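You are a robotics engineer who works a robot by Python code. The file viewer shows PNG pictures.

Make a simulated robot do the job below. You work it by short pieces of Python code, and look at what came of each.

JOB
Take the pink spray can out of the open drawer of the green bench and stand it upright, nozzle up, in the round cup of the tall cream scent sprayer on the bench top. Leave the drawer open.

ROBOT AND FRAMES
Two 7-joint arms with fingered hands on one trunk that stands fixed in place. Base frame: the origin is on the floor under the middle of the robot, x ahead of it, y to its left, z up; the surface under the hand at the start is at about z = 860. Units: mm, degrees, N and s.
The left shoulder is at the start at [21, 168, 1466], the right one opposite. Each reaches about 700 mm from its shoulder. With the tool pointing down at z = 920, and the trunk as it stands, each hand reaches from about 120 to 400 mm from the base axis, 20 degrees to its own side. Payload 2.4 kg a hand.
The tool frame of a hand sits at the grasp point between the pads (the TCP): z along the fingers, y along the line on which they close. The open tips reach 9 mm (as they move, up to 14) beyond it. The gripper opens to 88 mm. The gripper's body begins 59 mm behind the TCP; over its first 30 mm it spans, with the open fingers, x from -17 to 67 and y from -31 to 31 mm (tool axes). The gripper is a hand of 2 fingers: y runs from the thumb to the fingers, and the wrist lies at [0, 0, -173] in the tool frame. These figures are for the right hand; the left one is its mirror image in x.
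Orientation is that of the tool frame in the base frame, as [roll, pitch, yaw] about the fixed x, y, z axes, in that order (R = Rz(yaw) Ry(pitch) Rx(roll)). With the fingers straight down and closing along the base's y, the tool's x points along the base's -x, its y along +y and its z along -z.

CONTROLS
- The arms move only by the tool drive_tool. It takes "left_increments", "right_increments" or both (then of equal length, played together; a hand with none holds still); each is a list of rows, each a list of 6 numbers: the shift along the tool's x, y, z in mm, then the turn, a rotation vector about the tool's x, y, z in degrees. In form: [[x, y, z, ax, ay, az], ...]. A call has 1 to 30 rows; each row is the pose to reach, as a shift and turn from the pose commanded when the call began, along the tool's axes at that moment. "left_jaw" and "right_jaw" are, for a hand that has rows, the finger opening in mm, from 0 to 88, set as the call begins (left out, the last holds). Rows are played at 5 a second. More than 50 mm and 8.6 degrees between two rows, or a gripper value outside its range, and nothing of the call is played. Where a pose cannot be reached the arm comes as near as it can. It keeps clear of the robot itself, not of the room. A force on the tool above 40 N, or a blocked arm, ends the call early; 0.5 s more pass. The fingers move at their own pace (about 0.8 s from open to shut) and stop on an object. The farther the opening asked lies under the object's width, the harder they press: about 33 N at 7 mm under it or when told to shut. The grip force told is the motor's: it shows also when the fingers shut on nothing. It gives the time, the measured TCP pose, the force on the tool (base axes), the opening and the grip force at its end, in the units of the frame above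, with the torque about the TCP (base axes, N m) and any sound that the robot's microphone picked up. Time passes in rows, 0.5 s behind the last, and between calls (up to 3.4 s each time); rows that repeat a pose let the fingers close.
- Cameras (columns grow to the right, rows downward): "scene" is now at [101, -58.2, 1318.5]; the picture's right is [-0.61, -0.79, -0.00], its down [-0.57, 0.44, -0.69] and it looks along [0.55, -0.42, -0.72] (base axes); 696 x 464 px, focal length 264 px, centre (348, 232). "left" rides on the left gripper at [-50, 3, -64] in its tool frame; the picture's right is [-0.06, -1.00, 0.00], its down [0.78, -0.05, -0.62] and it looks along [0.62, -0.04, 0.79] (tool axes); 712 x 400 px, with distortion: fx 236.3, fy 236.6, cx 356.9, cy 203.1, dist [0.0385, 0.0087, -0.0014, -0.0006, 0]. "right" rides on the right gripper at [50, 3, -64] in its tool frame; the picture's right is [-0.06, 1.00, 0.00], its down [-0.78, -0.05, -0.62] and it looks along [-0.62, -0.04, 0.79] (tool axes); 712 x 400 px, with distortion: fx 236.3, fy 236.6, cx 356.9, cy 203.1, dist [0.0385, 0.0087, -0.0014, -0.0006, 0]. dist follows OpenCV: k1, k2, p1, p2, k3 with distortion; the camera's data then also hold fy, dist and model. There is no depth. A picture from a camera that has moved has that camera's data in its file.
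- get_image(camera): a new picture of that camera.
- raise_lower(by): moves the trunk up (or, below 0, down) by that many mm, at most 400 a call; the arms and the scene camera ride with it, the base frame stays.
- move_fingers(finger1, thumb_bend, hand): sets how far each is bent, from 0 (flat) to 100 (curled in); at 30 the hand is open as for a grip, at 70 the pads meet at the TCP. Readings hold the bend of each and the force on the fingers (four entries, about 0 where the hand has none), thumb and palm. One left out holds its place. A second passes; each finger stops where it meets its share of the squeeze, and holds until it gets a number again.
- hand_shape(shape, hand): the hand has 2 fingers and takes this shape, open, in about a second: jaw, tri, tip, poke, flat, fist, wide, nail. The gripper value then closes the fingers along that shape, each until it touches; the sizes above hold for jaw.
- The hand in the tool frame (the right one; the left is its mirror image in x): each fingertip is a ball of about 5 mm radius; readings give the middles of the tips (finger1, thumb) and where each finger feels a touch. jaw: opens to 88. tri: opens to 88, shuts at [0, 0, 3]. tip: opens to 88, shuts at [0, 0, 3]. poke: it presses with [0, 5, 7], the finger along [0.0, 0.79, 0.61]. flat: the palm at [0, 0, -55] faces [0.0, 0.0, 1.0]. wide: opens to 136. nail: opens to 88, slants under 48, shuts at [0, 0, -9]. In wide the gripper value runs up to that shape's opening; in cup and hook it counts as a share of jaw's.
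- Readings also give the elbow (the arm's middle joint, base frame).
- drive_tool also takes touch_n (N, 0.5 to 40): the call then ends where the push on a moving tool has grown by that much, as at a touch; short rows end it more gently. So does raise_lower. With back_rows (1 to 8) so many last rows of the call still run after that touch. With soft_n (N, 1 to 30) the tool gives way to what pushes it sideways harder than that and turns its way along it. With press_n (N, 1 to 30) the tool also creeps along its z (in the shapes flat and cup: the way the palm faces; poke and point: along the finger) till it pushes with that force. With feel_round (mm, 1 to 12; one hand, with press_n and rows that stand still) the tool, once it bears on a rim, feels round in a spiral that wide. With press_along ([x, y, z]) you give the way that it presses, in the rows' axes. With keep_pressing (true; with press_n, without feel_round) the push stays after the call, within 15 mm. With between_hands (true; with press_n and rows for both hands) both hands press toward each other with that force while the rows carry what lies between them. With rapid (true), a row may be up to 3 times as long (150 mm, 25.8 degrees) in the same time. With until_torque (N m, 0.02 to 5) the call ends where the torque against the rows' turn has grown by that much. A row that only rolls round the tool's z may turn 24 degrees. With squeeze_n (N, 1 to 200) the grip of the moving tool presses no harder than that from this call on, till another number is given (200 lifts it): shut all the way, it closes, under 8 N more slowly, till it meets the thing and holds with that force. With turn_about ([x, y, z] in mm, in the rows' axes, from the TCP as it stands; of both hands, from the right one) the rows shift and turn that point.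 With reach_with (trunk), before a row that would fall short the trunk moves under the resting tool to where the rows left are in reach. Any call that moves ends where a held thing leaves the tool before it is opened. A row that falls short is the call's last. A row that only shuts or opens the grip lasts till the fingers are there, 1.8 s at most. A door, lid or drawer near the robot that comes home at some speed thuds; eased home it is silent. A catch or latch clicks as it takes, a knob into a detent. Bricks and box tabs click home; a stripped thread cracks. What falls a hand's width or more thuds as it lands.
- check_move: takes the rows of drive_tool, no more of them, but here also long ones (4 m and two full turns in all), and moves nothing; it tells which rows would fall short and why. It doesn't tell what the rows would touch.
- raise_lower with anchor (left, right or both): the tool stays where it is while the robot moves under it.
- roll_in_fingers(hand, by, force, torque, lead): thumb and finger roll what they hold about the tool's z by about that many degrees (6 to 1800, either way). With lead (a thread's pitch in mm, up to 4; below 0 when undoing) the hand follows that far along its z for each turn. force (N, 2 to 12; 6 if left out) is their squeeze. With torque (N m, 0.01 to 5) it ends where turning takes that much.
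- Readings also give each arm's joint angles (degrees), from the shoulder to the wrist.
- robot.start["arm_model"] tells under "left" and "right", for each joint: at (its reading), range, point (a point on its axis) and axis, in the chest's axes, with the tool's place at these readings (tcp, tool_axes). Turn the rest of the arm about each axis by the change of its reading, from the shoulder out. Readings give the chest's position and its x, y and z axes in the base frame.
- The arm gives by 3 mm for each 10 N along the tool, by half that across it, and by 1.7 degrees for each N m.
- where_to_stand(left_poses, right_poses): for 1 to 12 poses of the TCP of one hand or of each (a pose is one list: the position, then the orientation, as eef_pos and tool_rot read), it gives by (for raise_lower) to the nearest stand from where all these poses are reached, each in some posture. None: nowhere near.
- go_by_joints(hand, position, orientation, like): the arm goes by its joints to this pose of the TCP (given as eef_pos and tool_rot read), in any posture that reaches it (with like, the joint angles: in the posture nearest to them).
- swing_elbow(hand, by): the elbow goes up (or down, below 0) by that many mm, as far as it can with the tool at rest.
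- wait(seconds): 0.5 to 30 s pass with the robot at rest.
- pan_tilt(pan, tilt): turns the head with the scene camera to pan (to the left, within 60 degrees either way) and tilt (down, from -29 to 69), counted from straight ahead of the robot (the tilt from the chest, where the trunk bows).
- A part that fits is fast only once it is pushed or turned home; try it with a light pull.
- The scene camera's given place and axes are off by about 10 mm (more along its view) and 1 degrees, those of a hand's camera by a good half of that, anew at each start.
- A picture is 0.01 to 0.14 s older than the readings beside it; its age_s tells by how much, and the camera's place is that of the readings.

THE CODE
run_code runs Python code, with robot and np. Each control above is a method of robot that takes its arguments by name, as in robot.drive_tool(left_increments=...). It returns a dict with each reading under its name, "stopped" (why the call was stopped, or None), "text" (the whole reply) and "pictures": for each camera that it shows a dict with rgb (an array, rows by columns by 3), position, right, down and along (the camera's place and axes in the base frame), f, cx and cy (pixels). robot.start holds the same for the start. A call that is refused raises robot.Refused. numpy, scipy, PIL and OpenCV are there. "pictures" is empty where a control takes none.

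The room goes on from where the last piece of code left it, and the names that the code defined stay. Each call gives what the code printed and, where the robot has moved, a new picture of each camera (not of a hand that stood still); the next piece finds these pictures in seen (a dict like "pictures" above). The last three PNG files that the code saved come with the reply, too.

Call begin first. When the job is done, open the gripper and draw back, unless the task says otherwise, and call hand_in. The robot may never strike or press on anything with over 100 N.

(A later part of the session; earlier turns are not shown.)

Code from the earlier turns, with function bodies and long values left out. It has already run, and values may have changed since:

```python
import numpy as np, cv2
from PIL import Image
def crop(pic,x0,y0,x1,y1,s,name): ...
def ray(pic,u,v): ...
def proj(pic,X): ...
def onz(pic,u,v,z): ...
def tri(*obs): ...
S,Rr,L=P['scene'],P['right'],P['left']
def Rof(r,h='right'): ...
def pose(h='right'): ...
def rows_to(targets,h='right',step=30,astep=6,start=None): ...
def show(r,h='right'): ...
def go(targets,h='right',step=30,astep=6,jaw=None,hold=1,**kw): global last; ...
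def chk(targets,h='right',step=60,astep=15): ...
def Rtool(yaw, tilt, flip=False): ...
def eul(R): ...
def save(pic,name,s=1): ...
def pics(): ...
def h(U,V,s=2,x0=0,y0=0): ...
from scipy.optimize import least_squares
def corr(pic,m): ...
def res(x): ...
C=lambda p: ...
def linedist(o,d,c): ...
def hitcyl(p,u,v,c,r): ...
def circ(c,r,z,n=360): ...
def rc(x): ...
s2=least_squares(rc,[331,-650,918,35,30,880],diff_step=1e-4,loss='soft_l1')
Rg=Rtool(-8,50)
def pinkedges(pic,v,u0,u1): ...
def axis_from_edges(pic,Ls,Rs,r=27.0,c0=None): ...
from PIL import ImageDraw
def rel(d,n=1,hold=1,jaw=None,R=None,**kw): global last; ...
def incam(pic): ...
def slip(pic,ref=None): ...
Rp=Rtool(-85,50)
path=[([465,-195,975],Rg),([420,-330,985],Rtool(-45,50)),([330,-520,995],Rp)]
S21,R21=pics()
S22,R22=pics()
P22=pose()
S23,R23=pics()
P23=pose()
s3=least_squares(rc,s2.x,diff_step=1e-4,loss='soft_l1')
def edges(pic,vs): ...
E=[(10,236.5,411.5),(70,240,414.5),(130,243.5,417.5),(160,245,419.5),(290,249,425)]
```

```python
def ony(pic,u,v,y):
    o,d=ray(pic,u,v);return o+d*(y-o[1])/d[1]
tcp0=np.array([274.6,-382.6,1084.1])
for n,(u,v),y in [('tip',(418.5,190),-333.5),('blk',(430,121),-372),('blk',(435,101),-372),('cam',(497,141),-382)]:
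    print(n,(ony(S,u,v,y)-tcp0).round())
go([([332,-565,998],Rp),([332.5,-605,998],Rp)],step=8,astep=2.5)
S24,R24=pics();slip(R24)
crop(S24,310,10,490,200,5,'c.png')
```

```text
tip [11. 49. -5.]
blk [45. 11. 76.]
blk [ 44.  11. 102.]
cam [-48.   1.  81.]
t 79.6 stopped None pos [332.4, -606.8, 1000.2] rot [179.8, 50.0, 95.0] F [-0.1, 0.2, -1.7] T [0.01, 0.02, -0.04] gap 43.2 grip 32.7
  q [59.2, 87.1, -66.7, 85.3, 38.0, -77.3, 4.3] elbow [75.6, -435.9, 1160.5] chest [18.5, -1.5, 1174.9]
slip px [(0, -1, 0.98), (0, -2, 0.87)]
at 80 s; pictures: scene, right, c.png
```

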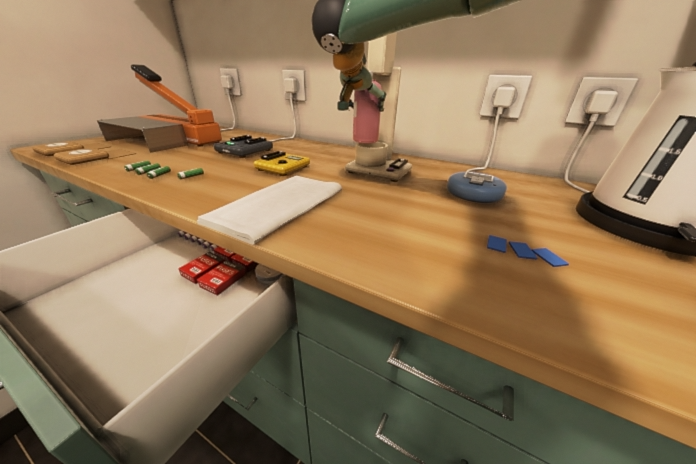

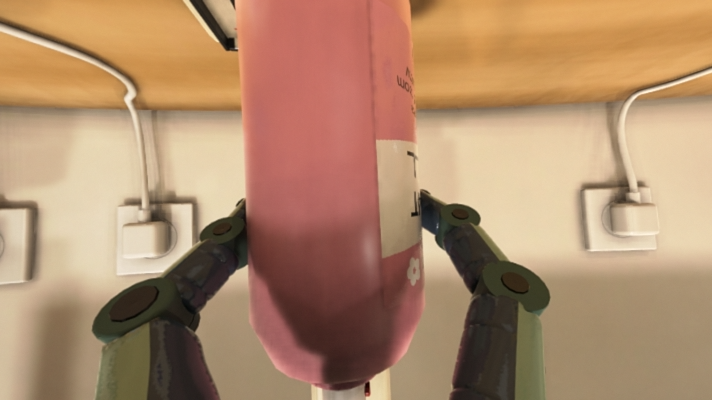

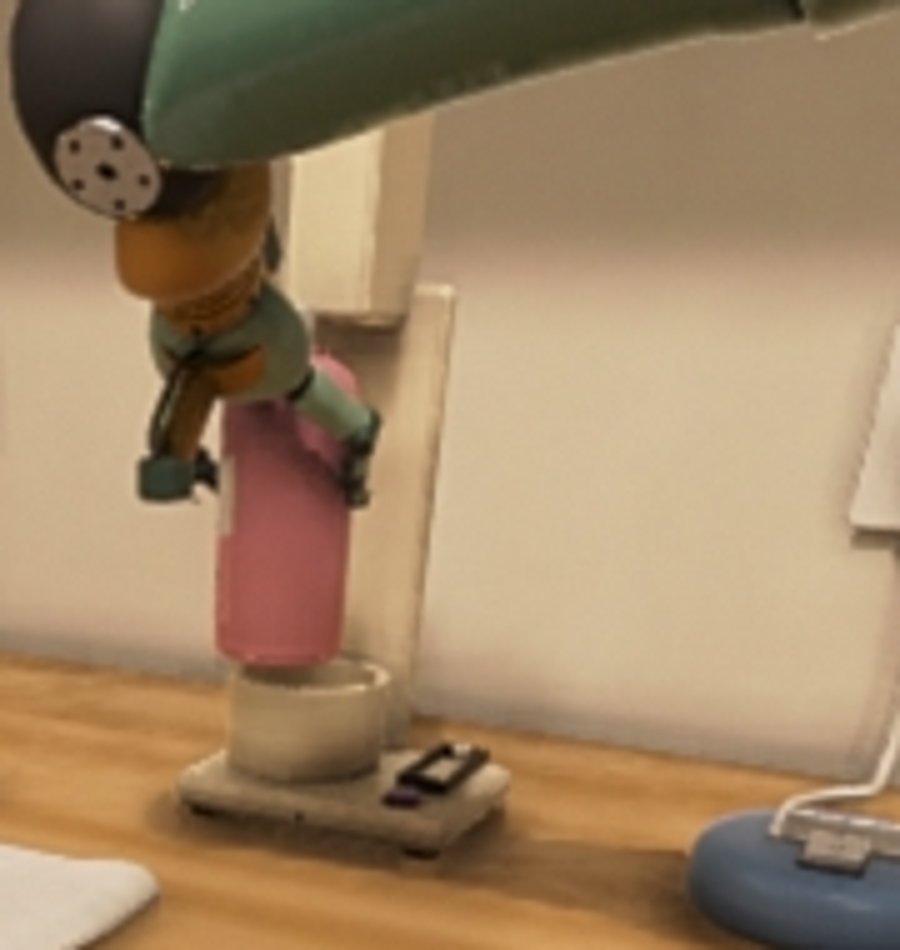

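```python
rel([0.5,-7,0],n=3,hold=1)
rel([0,0,-20],n=20,hold=0,touch_n=2)
last=robot.wait(seconds=0.6);show(last);print(last['right_mean force'])
S25,R25=pics();slip(R25)
crop(S25,330,50,430,190,7,'c.png')
```

```text
t 81.0 stopped None pos [331.5, -611.8, 998.3] rot [179.8, 50.0, 95.0] F [0.5, -0.7, -2.0] T [0.02, -0.03, 0.0] gap 43.2 grip 32.5
  q [59.1, 87.0, -66.6, 83.9, 38.1, -76.3, 3.5] elbow [73.1, -438.6, 1161.9] chest [18.5, -1.5, 1174.9]
t 84.9 stopped stopped in row 17 (right hand): the force on the tool changed by as much as was asked; the commanded pose now lies on the row's line, as far along as the tool got pos [331.9, -611.8, 984.7] rot [179.8, 50.0, 95.0] F [0.7, 0.7, -0.9] T [-0.01, -0.02, -0.01] gap 43.2 grip 32.1
  q [57.4, 86.0, -67.5, 82.9, 37.5, -74.6, 5.5] elbow [77.2, -436.8, 1154.1] chest [18.4, -1.3, 1174.9]
t 85.5 stopped None pos [331.9, -611.9, 984.7] rot [179.8, 50.0, 95.0] F [-0.5, 1.2, -0.9] T [-0.01, -0.04, 0.0] gap 43.2 grip 32.0
  q [57.4, 86.0, -67.5, 82.9, 37.5, -74.6, 5.5] elbow [77.2, -436.8, 1154.1] chest [18.4, -1.3, 1174.9]
[0.0, 0.12, -0.7]
slip px [(1, 0, 0.97), (0, -1, 0.85)]
at 86 s; pictures: scene, right, c.png
```

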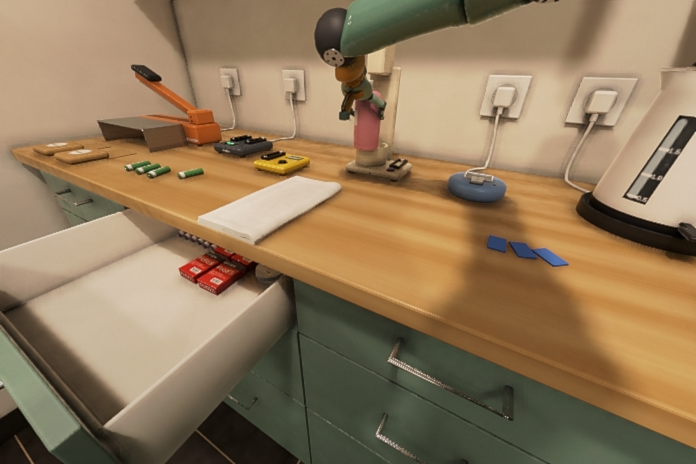

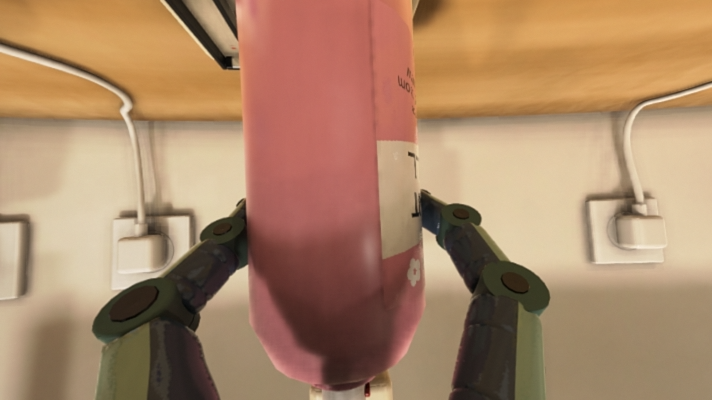

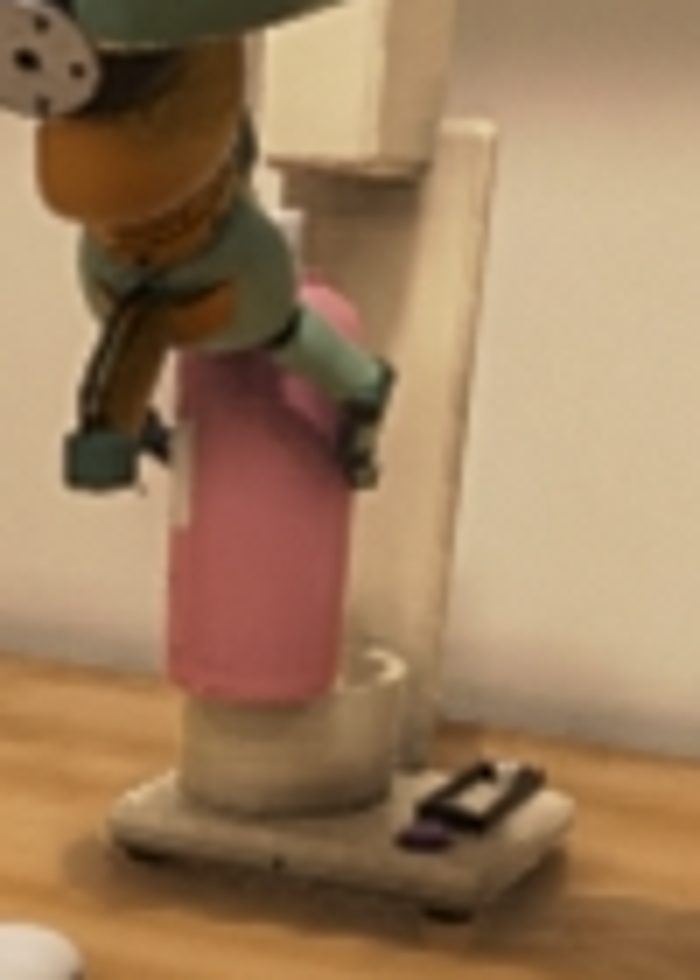

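```python
rel([0,0,4.5],n=3,hold=2);print(last['right_mean force'])
rel([1.5,-18,0],n=9,hold=1,touch_n=2)
S26,R26=pics();slip(R26)
crop(S26,330,50,430,190,7,'c.png')
```

```text
t 86.6 stopped None pos [332.5, -611.2, 988.8] rot [179.8, 50.0, 95.0] F [-0.5, -1.5, -1.5] T [-0.02, -0.01, -0.02] gap 43.2 grip 31.7
  q [57.7, 86.3, -67.1, 83.2, 37.6, -75.1, 4.9] elbow [74.2, -437.2, 1157.4] chest [18.0, -0.6, 1175.7]
[0.21, 0.22, -2.05]
t 88.9 stopped None pos [332.2, -630.0, 988.6] rot [179.8, 50.0, 95.0] F [0.4, 0.5, -1.6] T [0.01, -0.01, -0.02] gap 43.2 grip 31.1
  q [57.8, 85.2, -66.6, 77.6, 38.1, -71.8, 1.5] elbow [80.4, -435.0, 1155.1] chest [17.9, -0.6, 1175.7]
slip px [(0, -1, 0.98), (1, -2, 0.86)]
at 89 s; pictures: scene, right, c.png
```

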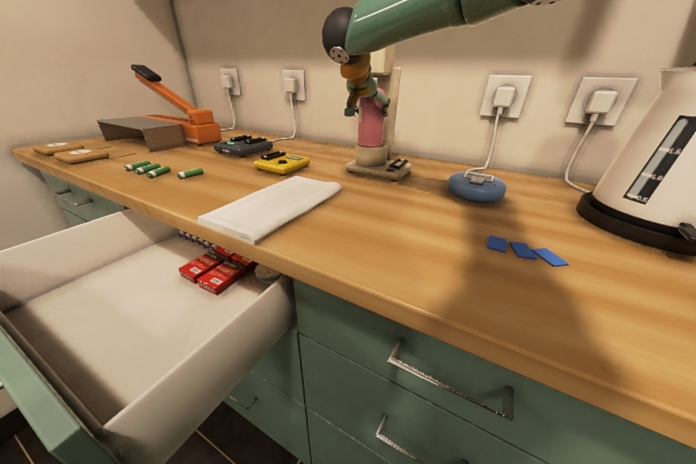

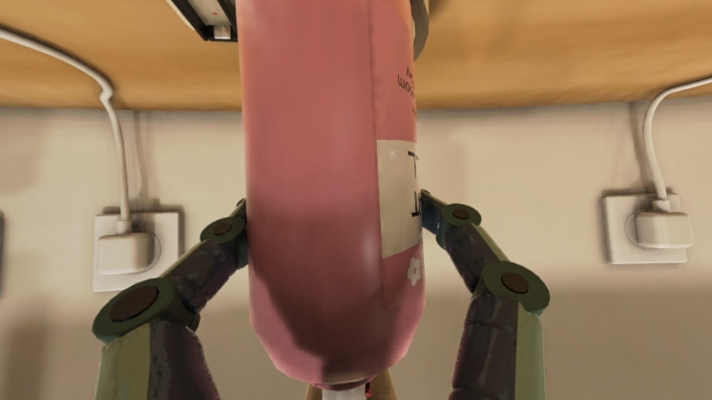

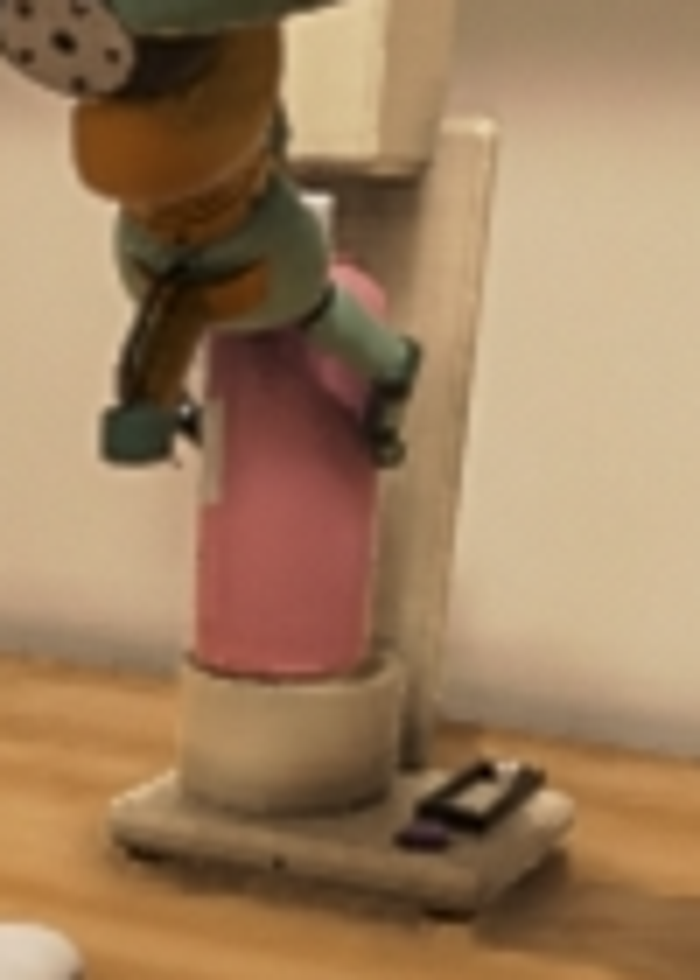

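```python
rel([3.5,-17,0],n=9,hold=2,touch_n=2);print(last['right_mean force'])
S27,R27=pics();slip(R27)
crop(S27,330,50,430,190,7,'c.png')
im=Image.fromarray(np.asarray(R27['rgb']).astype(np.uint8)).crop((160,0,520,160)).resize((1440,640),Image.BICUBIC)
dr=ImageDraw.Draw(im)
for z,r in [(921,35.6),(921,30.4)]:
    for u,v in proj(C(R27),circ([332,-648],r,z,120)): dr.ellipse([4*(u-160)+1,4*v+1,4*(u-160)+3,4*v+3],fill=(0,0,255))
im.save('a.png')
```

```text
t 91.3 stopped None pos [335.8, -646.7, 989.1] rot [179.8, 50.0, 95.0] F [0.3, 1.0, -1.9] T [0.01, 0.01, -0.01] gap 43.2 grip 32.0
  q [58.6, 83.1, -65.8, 71.3, 38.2, -69.1, -2.4] elbow [87.9, -434.4, 1154.3] chest [18.0, -0.7, 1175.7]
[-0.18, 0.06, -1.48]
slip px [(0, -1, 0.97), (1, -2, 0.86)]
at 91 s; pictures: scene, right, c.png, a.png
```

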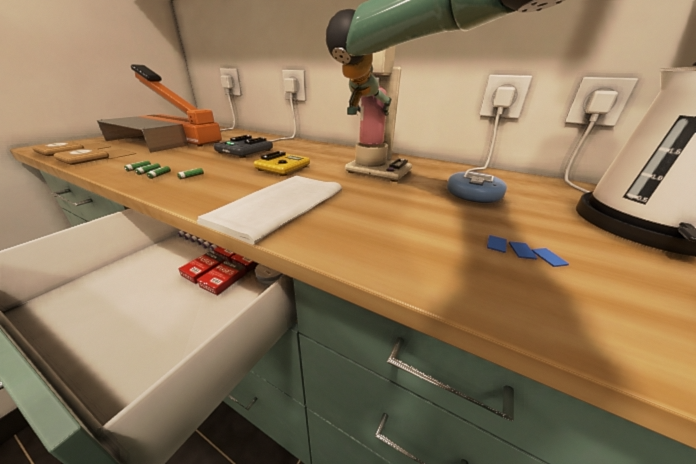

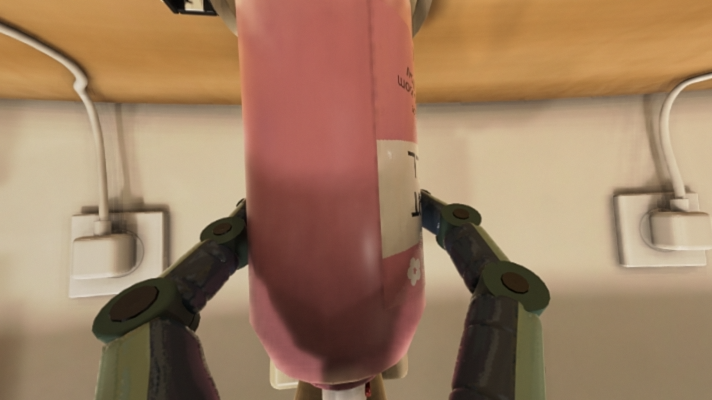

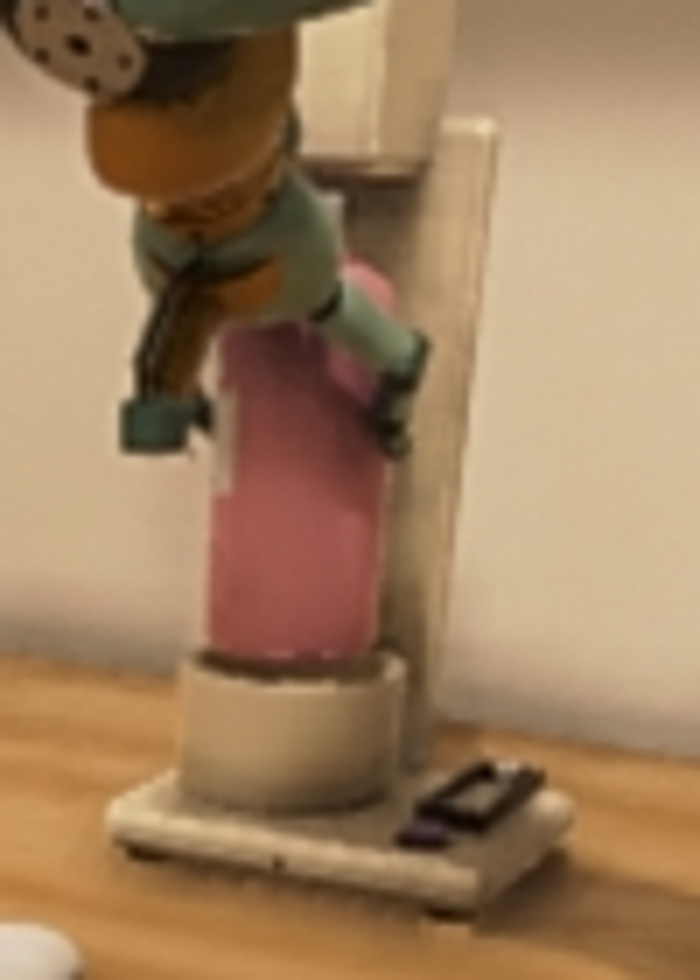

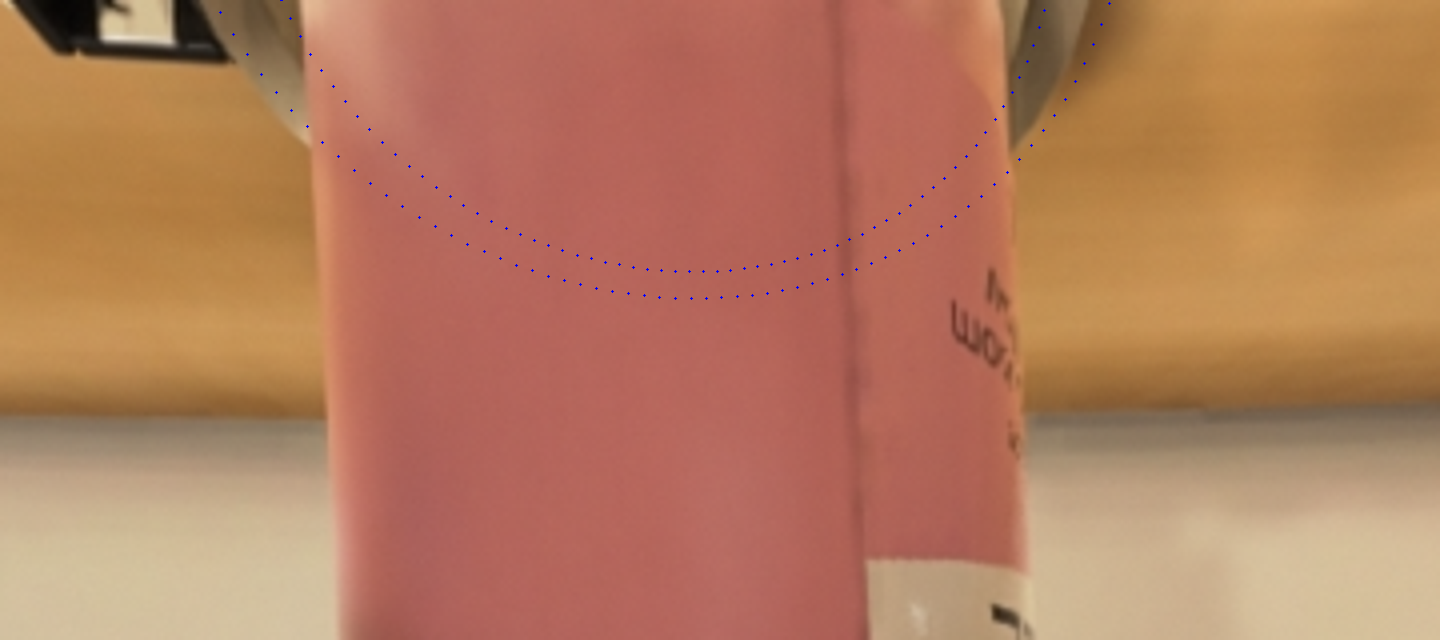

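```python
rel([-0.6,-1,0],n=1,hold=1)
rel([0,0,-16],n=12,hold=1,touch_n=2);print(last['stopped'])
S28,R28=pics();slip(R28)
crop(S28,330,50,430,190,7,'c.png')
```

```text
t 91.8 stopped None pos [335.9, -648.5, 988.8] rot [179.8, 50.0, 95.0] F [0.1, 0.2, -1.8] T [0.01, 0.0, -0.02] gap 43.2 grip 31.5
  q [58.6, 83.1, -65.7, 71.0, 38.3, -69.0, -2.6] elbow [87.9, -434.4, 1154.3] chest [18.0, -0.7, 1175.7]
t 94.6 stopped None pos [335.2, -647.8, 973.1] rot [179.9, 50.0, 95.0] F [-1.1, -0.9, -1.6] T [0.02, 0.02, 0.01] gap 43.2 grip 32.4
  q [56.7, 82.2, -66.6, 70.0, 37.8, -67.1, -0.5] elbow [90.8, -428.3, 1146.7] chest [18.0, -0.7, 1175.7]
None
slip px [(0, -1, 0.98), (1, -2, 0.85)]
at 95 s; pictures: scene, right, c.png
```

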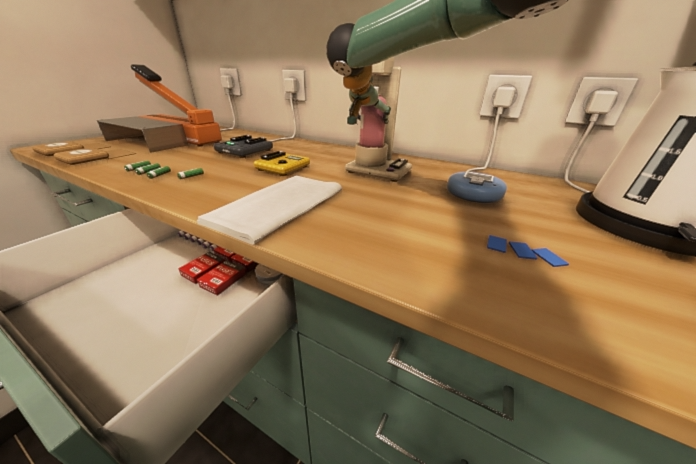

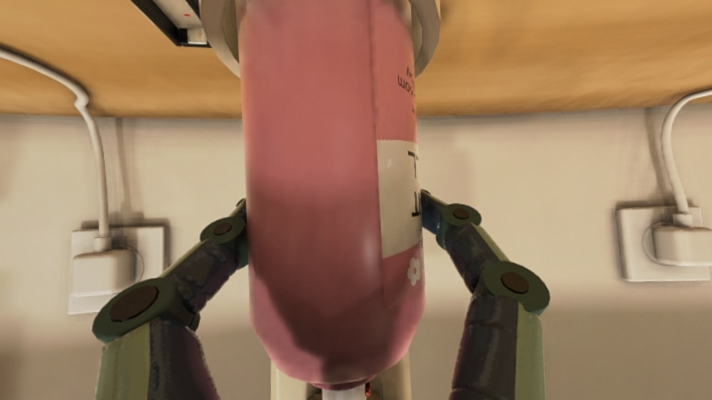

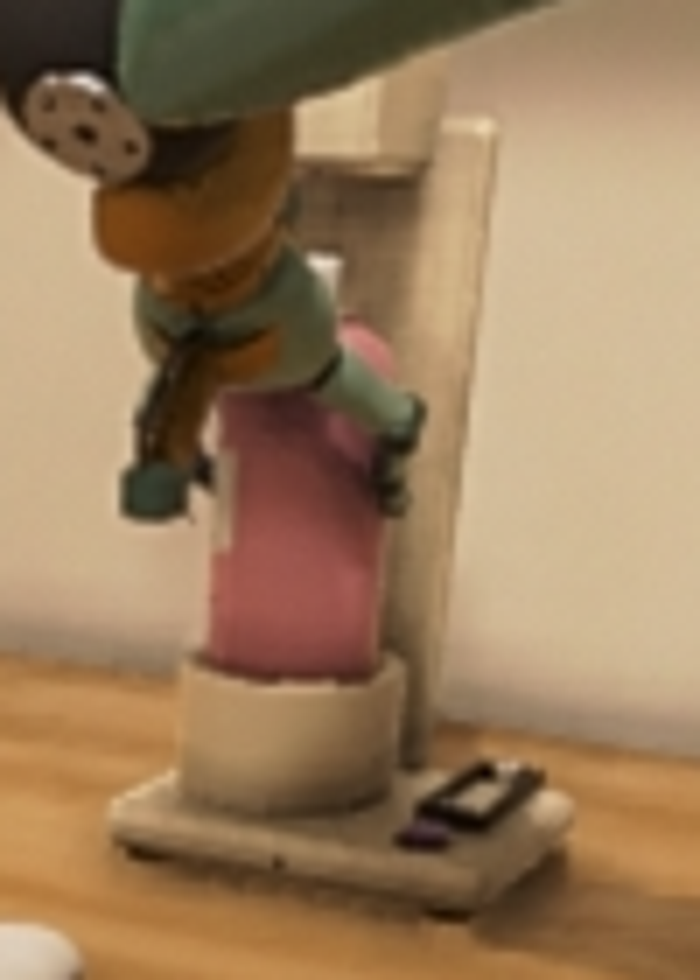

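```python
rel([-0.7,0,-34],n=26,hold=0,touch_n=3)
last=robot.wait(seconds=0.6);show(last);print(last['right_mean force'])
S29,R29=pics();slip(R29)
crop(S29,330,50,430,190,7,'c.png')
```

```text
t 100.0 stopped stopped in row 24 (right hand): the force on the tool changed by as much as was asked; the commanded pose now lies on the row's line, as far along as the tool got pos [334.4, -648.6, 943.9] rot [179.8, 50.0, 95.0] F [0.1, 0.0, -1.7] T [-0.01, 0.01, 0.0] gap 43.2 grip 32.2
  q [53.6, 79.9, -67.8, 67.1, 36.8, -63.6, 2.7] elbow [96.9, -429.2, 1133.0] chest [18.0, -0.6, 1175.7]
t 100.6 stopped None pos [334.4, -648.6, 943.9] rot [179.8, 50.0, 95.0] F [-0.1, 0.2, -1.5] T [0.0, -0.02, 0.0] gap 43.2 grip 32.0
  q [53.6, 79.9, -67.8, 67.1, 36.8, -63.6, 2.8] elbow [96.9, -429.2, 1133.0] chest [18.0, -0.6, 1175.7]
[-0.2, -0.16, -1.4]
slip px [(0, -1, 0.96), (1, -2, 0.85)]
at 101 s; pictures: scene, right, c.png
```

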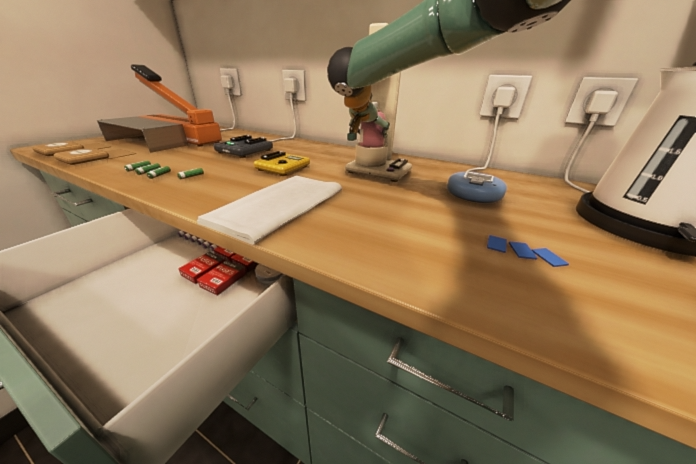

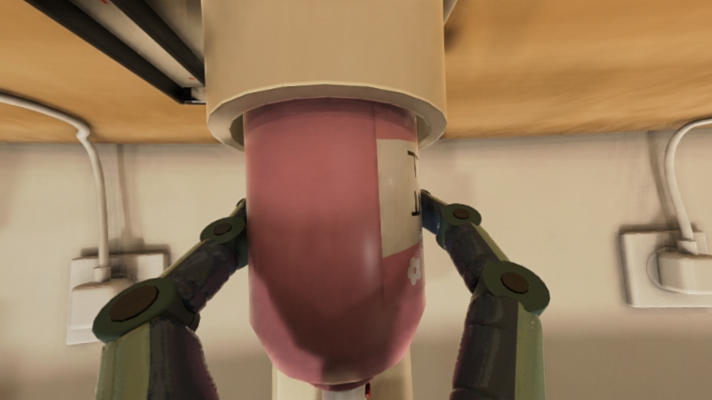

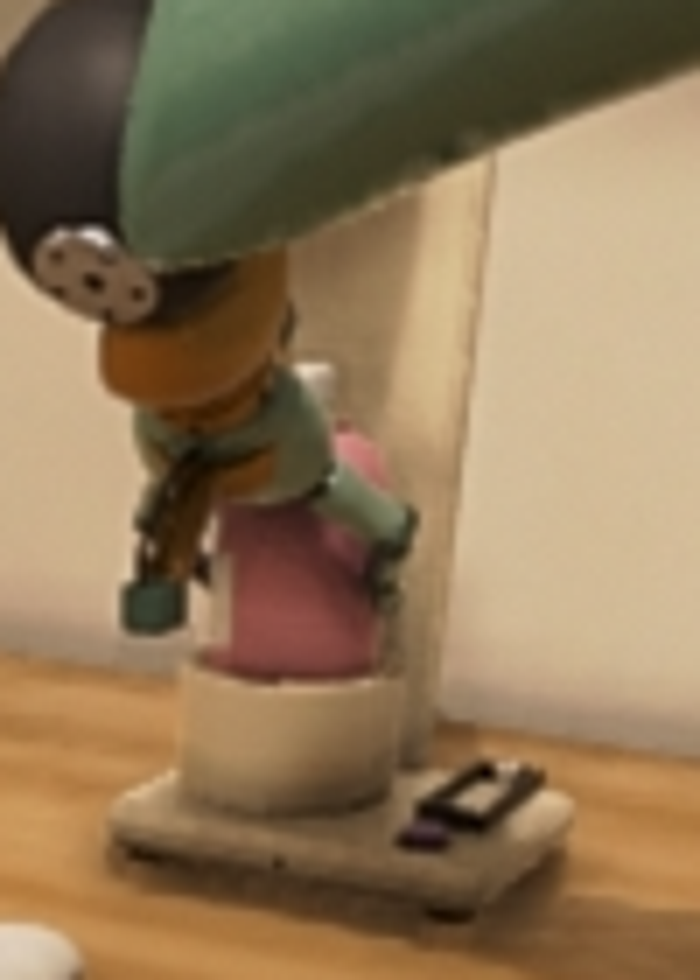

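```python
rel([0,0,-0.8],n=2,hold=4);print(last['right_mean force'])
```

```text
t 101.9 stopped None pos [334.6, -649.0, 943.6] rot [179.8, 50.0, 95.0] F [-0.3, 1.4, 0.0] T [0.0, 0.01, -0.01] gap 43.2 grip 32.7
  q [53.6, 79.7, -67.8, 66.6, 36.8, -63.4, 2.6] elbow [98.2, -427.4, 1133.3] chest [17.7, -0.2, 1175.7]
[-0.32, 0.32, -0.05]
at 102 s; pictures: scene
```

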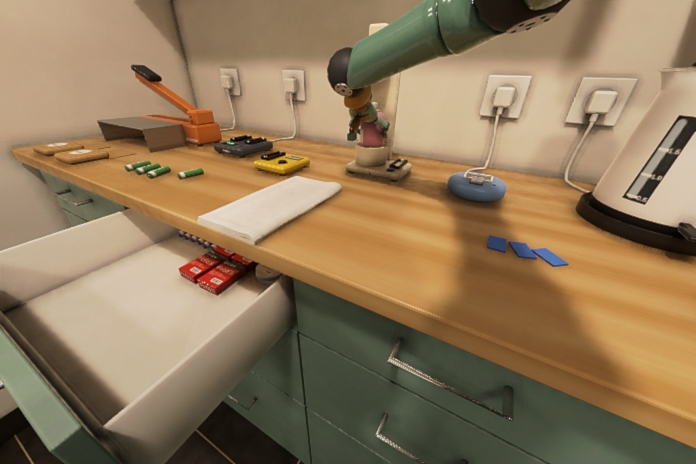

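```python
rel([0,0,0],hold=5,jaw=76)
S30,R30=pics()
rel([-5,55,15],n=10,hold=1,touch_n=4)
print(last['stopped'])
S31,R31=pics()
save(R30,'a.png');save(R31,'b.png',2)
```

```text
t 104.1 stopped None pos [334.6, -646.9, 943.2] rot [179.8, 50.0, 95.0] F [-0.3, 0.6, 0.1] T [0.05, 0.03, 0.0] gap 76.3 grip 0.1
  q [53.5, 79.7, -67.8, 66.8, 36.8, -63.4, 2.7] elbow [98.2, -427.4, 1133.3] chest [17.9, -0.4, 1175.7]
t 107.1 stopped None pos [328.8, -592.5, 957.9] rot [179.8, 50.0, 95.0] F [-0.2, 0.3, -0.6] T [-0.01, -0.01, -0.03] gap 76.3 grip 0.1
  q [52.3, 85.3, -67.3, 86.4, 35.5, -74.9, 12.1] elbow [79.2, -431.2, 1150.0] chest [17.8, -0.3, 1175.7]
None
at 107 s; pictures: scene, right, a.png, b.png
```

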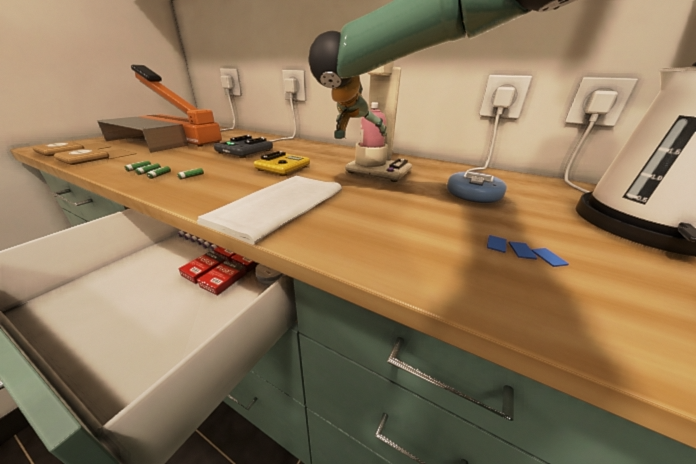

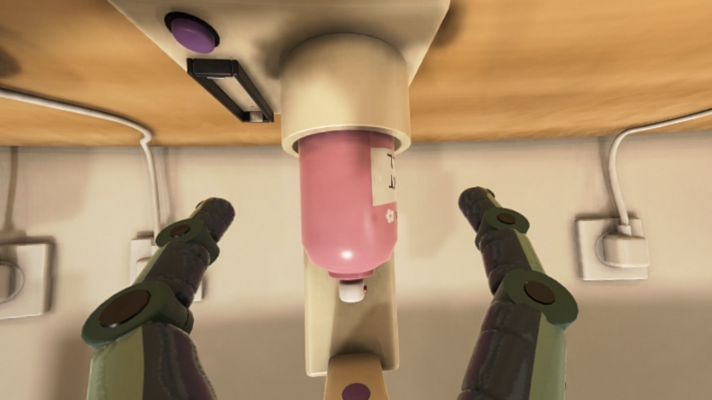

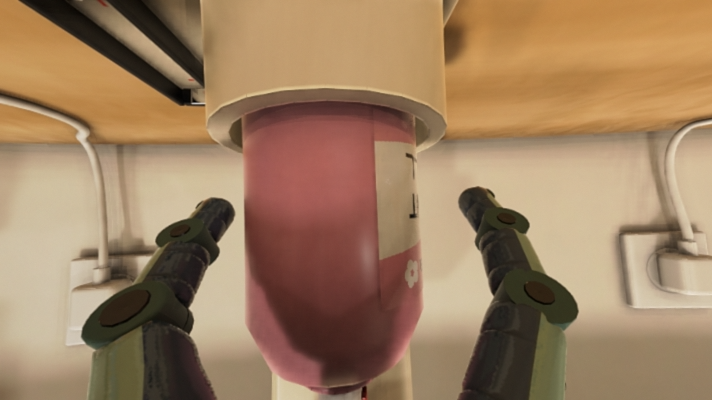

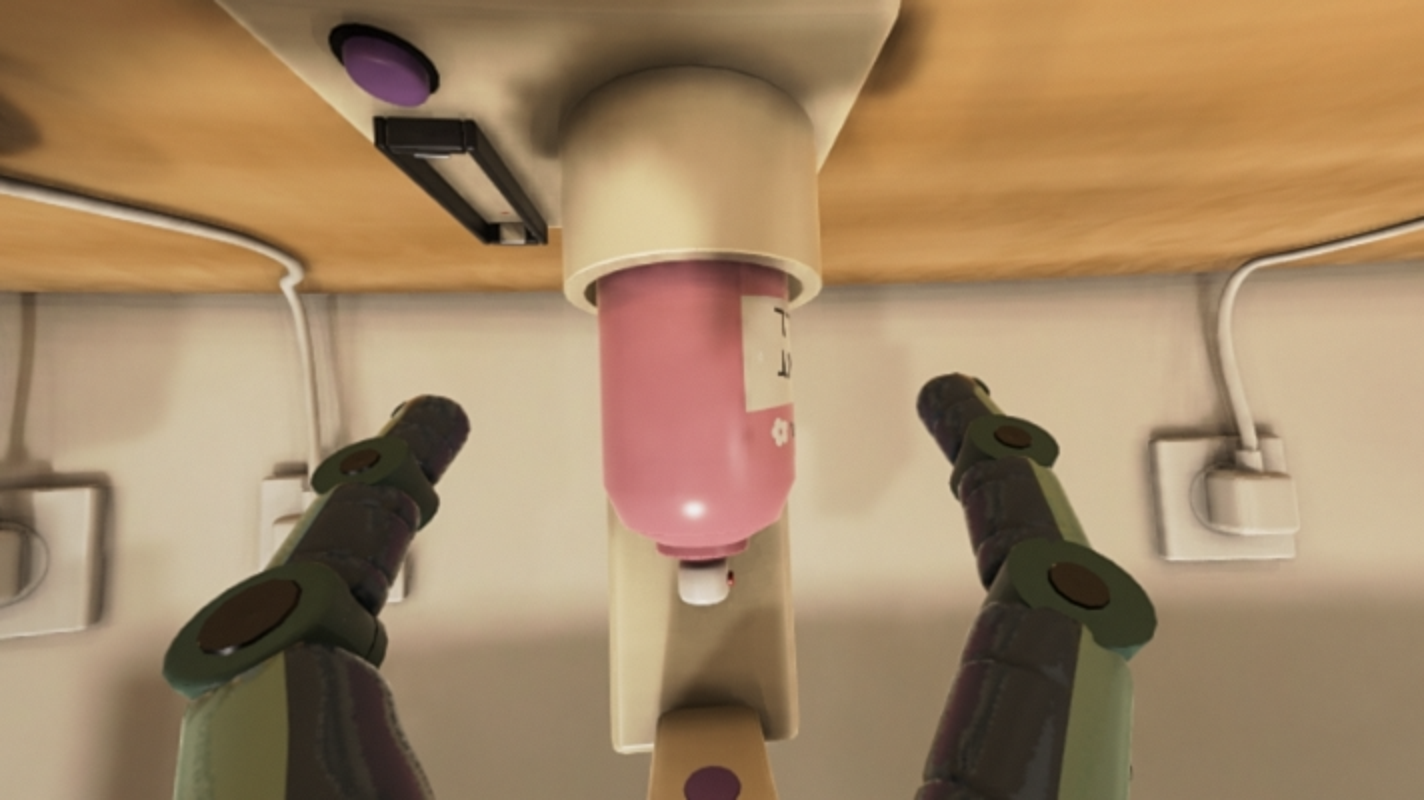

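```python
go([([350,-500,990],Rp),([400,-400,1010],Rtool(-70,45))],step=15,astep=3,jaw=88)
last=robot.wait(seconds=2)
S32,R32=pics()
crop(S32,320,10,440,195,6,'a.png')
Image.fromarray(np.concatenate([np.asarray(S21['rgb']),np.asarray(S32['rgb'])],0).astype(np.uint8)).save('b.png')
print('nozzle',tri((C(R31),*h(703,598)),(S32,375,102.5)))
print('button now',proj(C(R31),[270.1,-615.5,883.2]),h(387,68))
```

```text
t 111.4 stopped None pos [403.8, -400.0, 1010.2] rot [-179.5, 45.0, 109.9] F [0.0, 0.6, 0.0] T [-0.01, 0.03, 0.02] gap 87.2 grip 0.2
  q [63.3, 69.4, -62.2, 109.1, 36.0, -104.2, 10.6] elbow [142.7, -410.2, 1128.0] chest [19.9, -0.3, 1176.1]
nozzle (array([ 333.9, -642.7, 1009. ]), [6.3, 6.3])
button now [[196.91270467  33.26382042]] (193.25, 33.75)
at 113 s; pictures: scene, right, a.png, b.png
```

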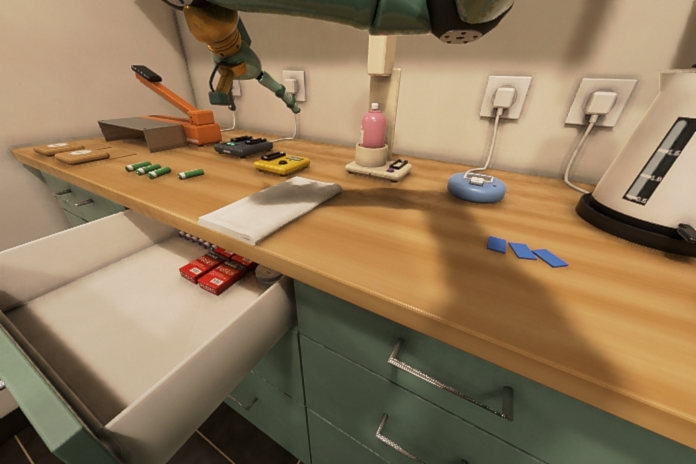

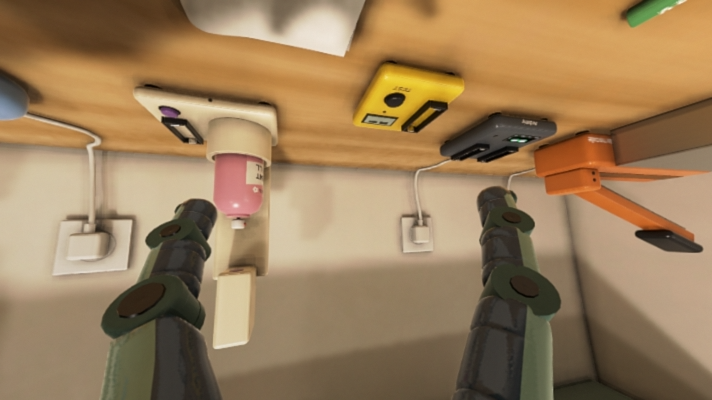

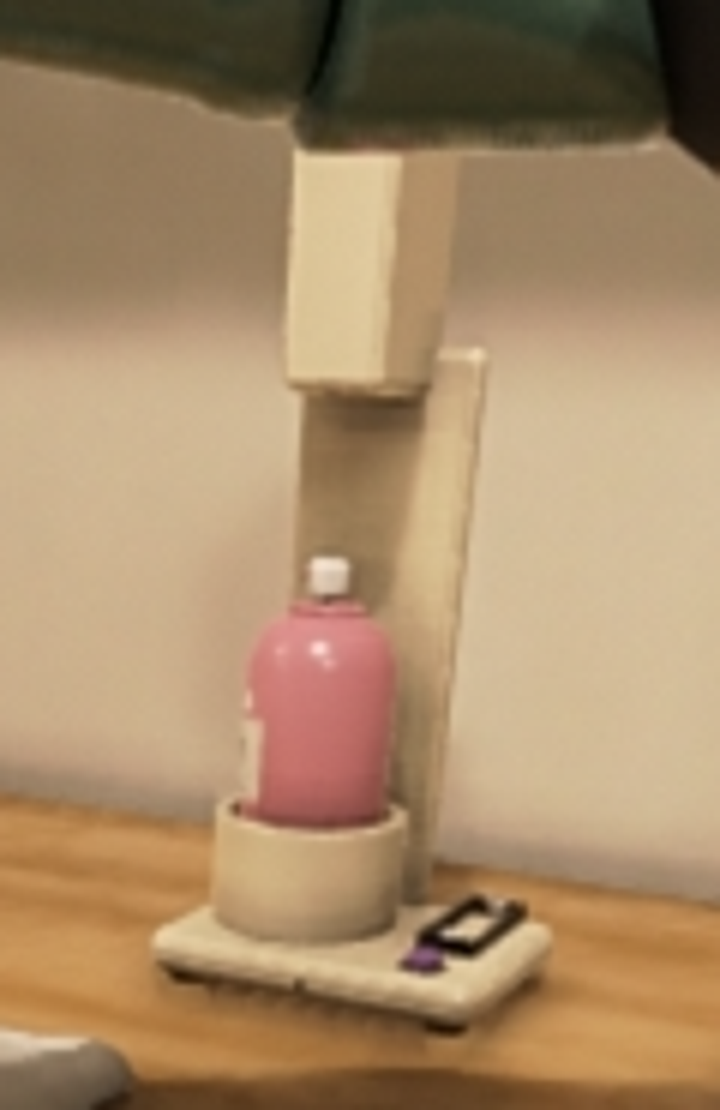

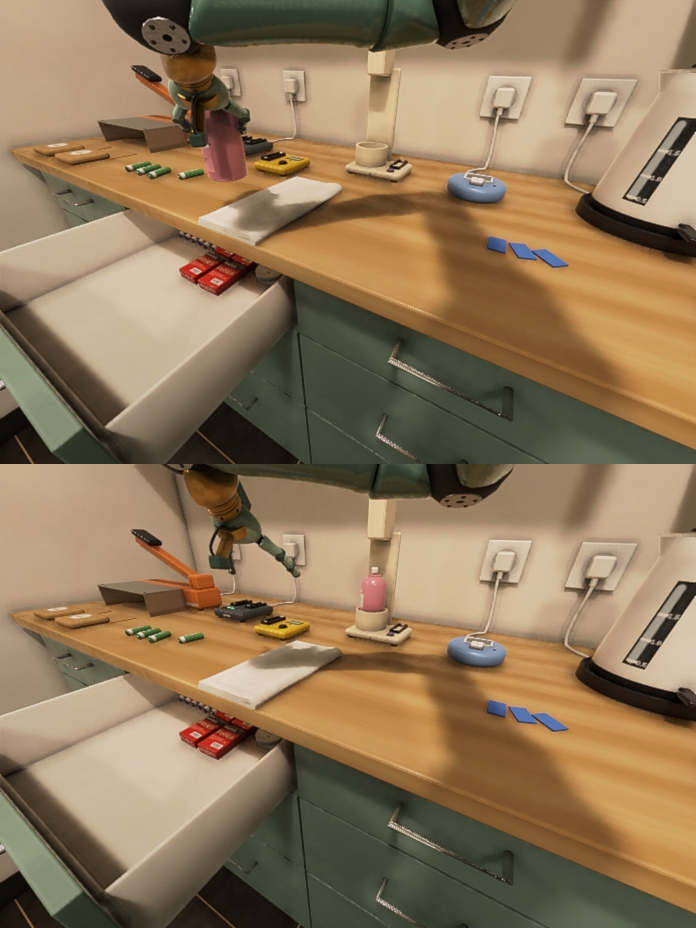

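Request:
hand_in()

```text
Handed in.
```

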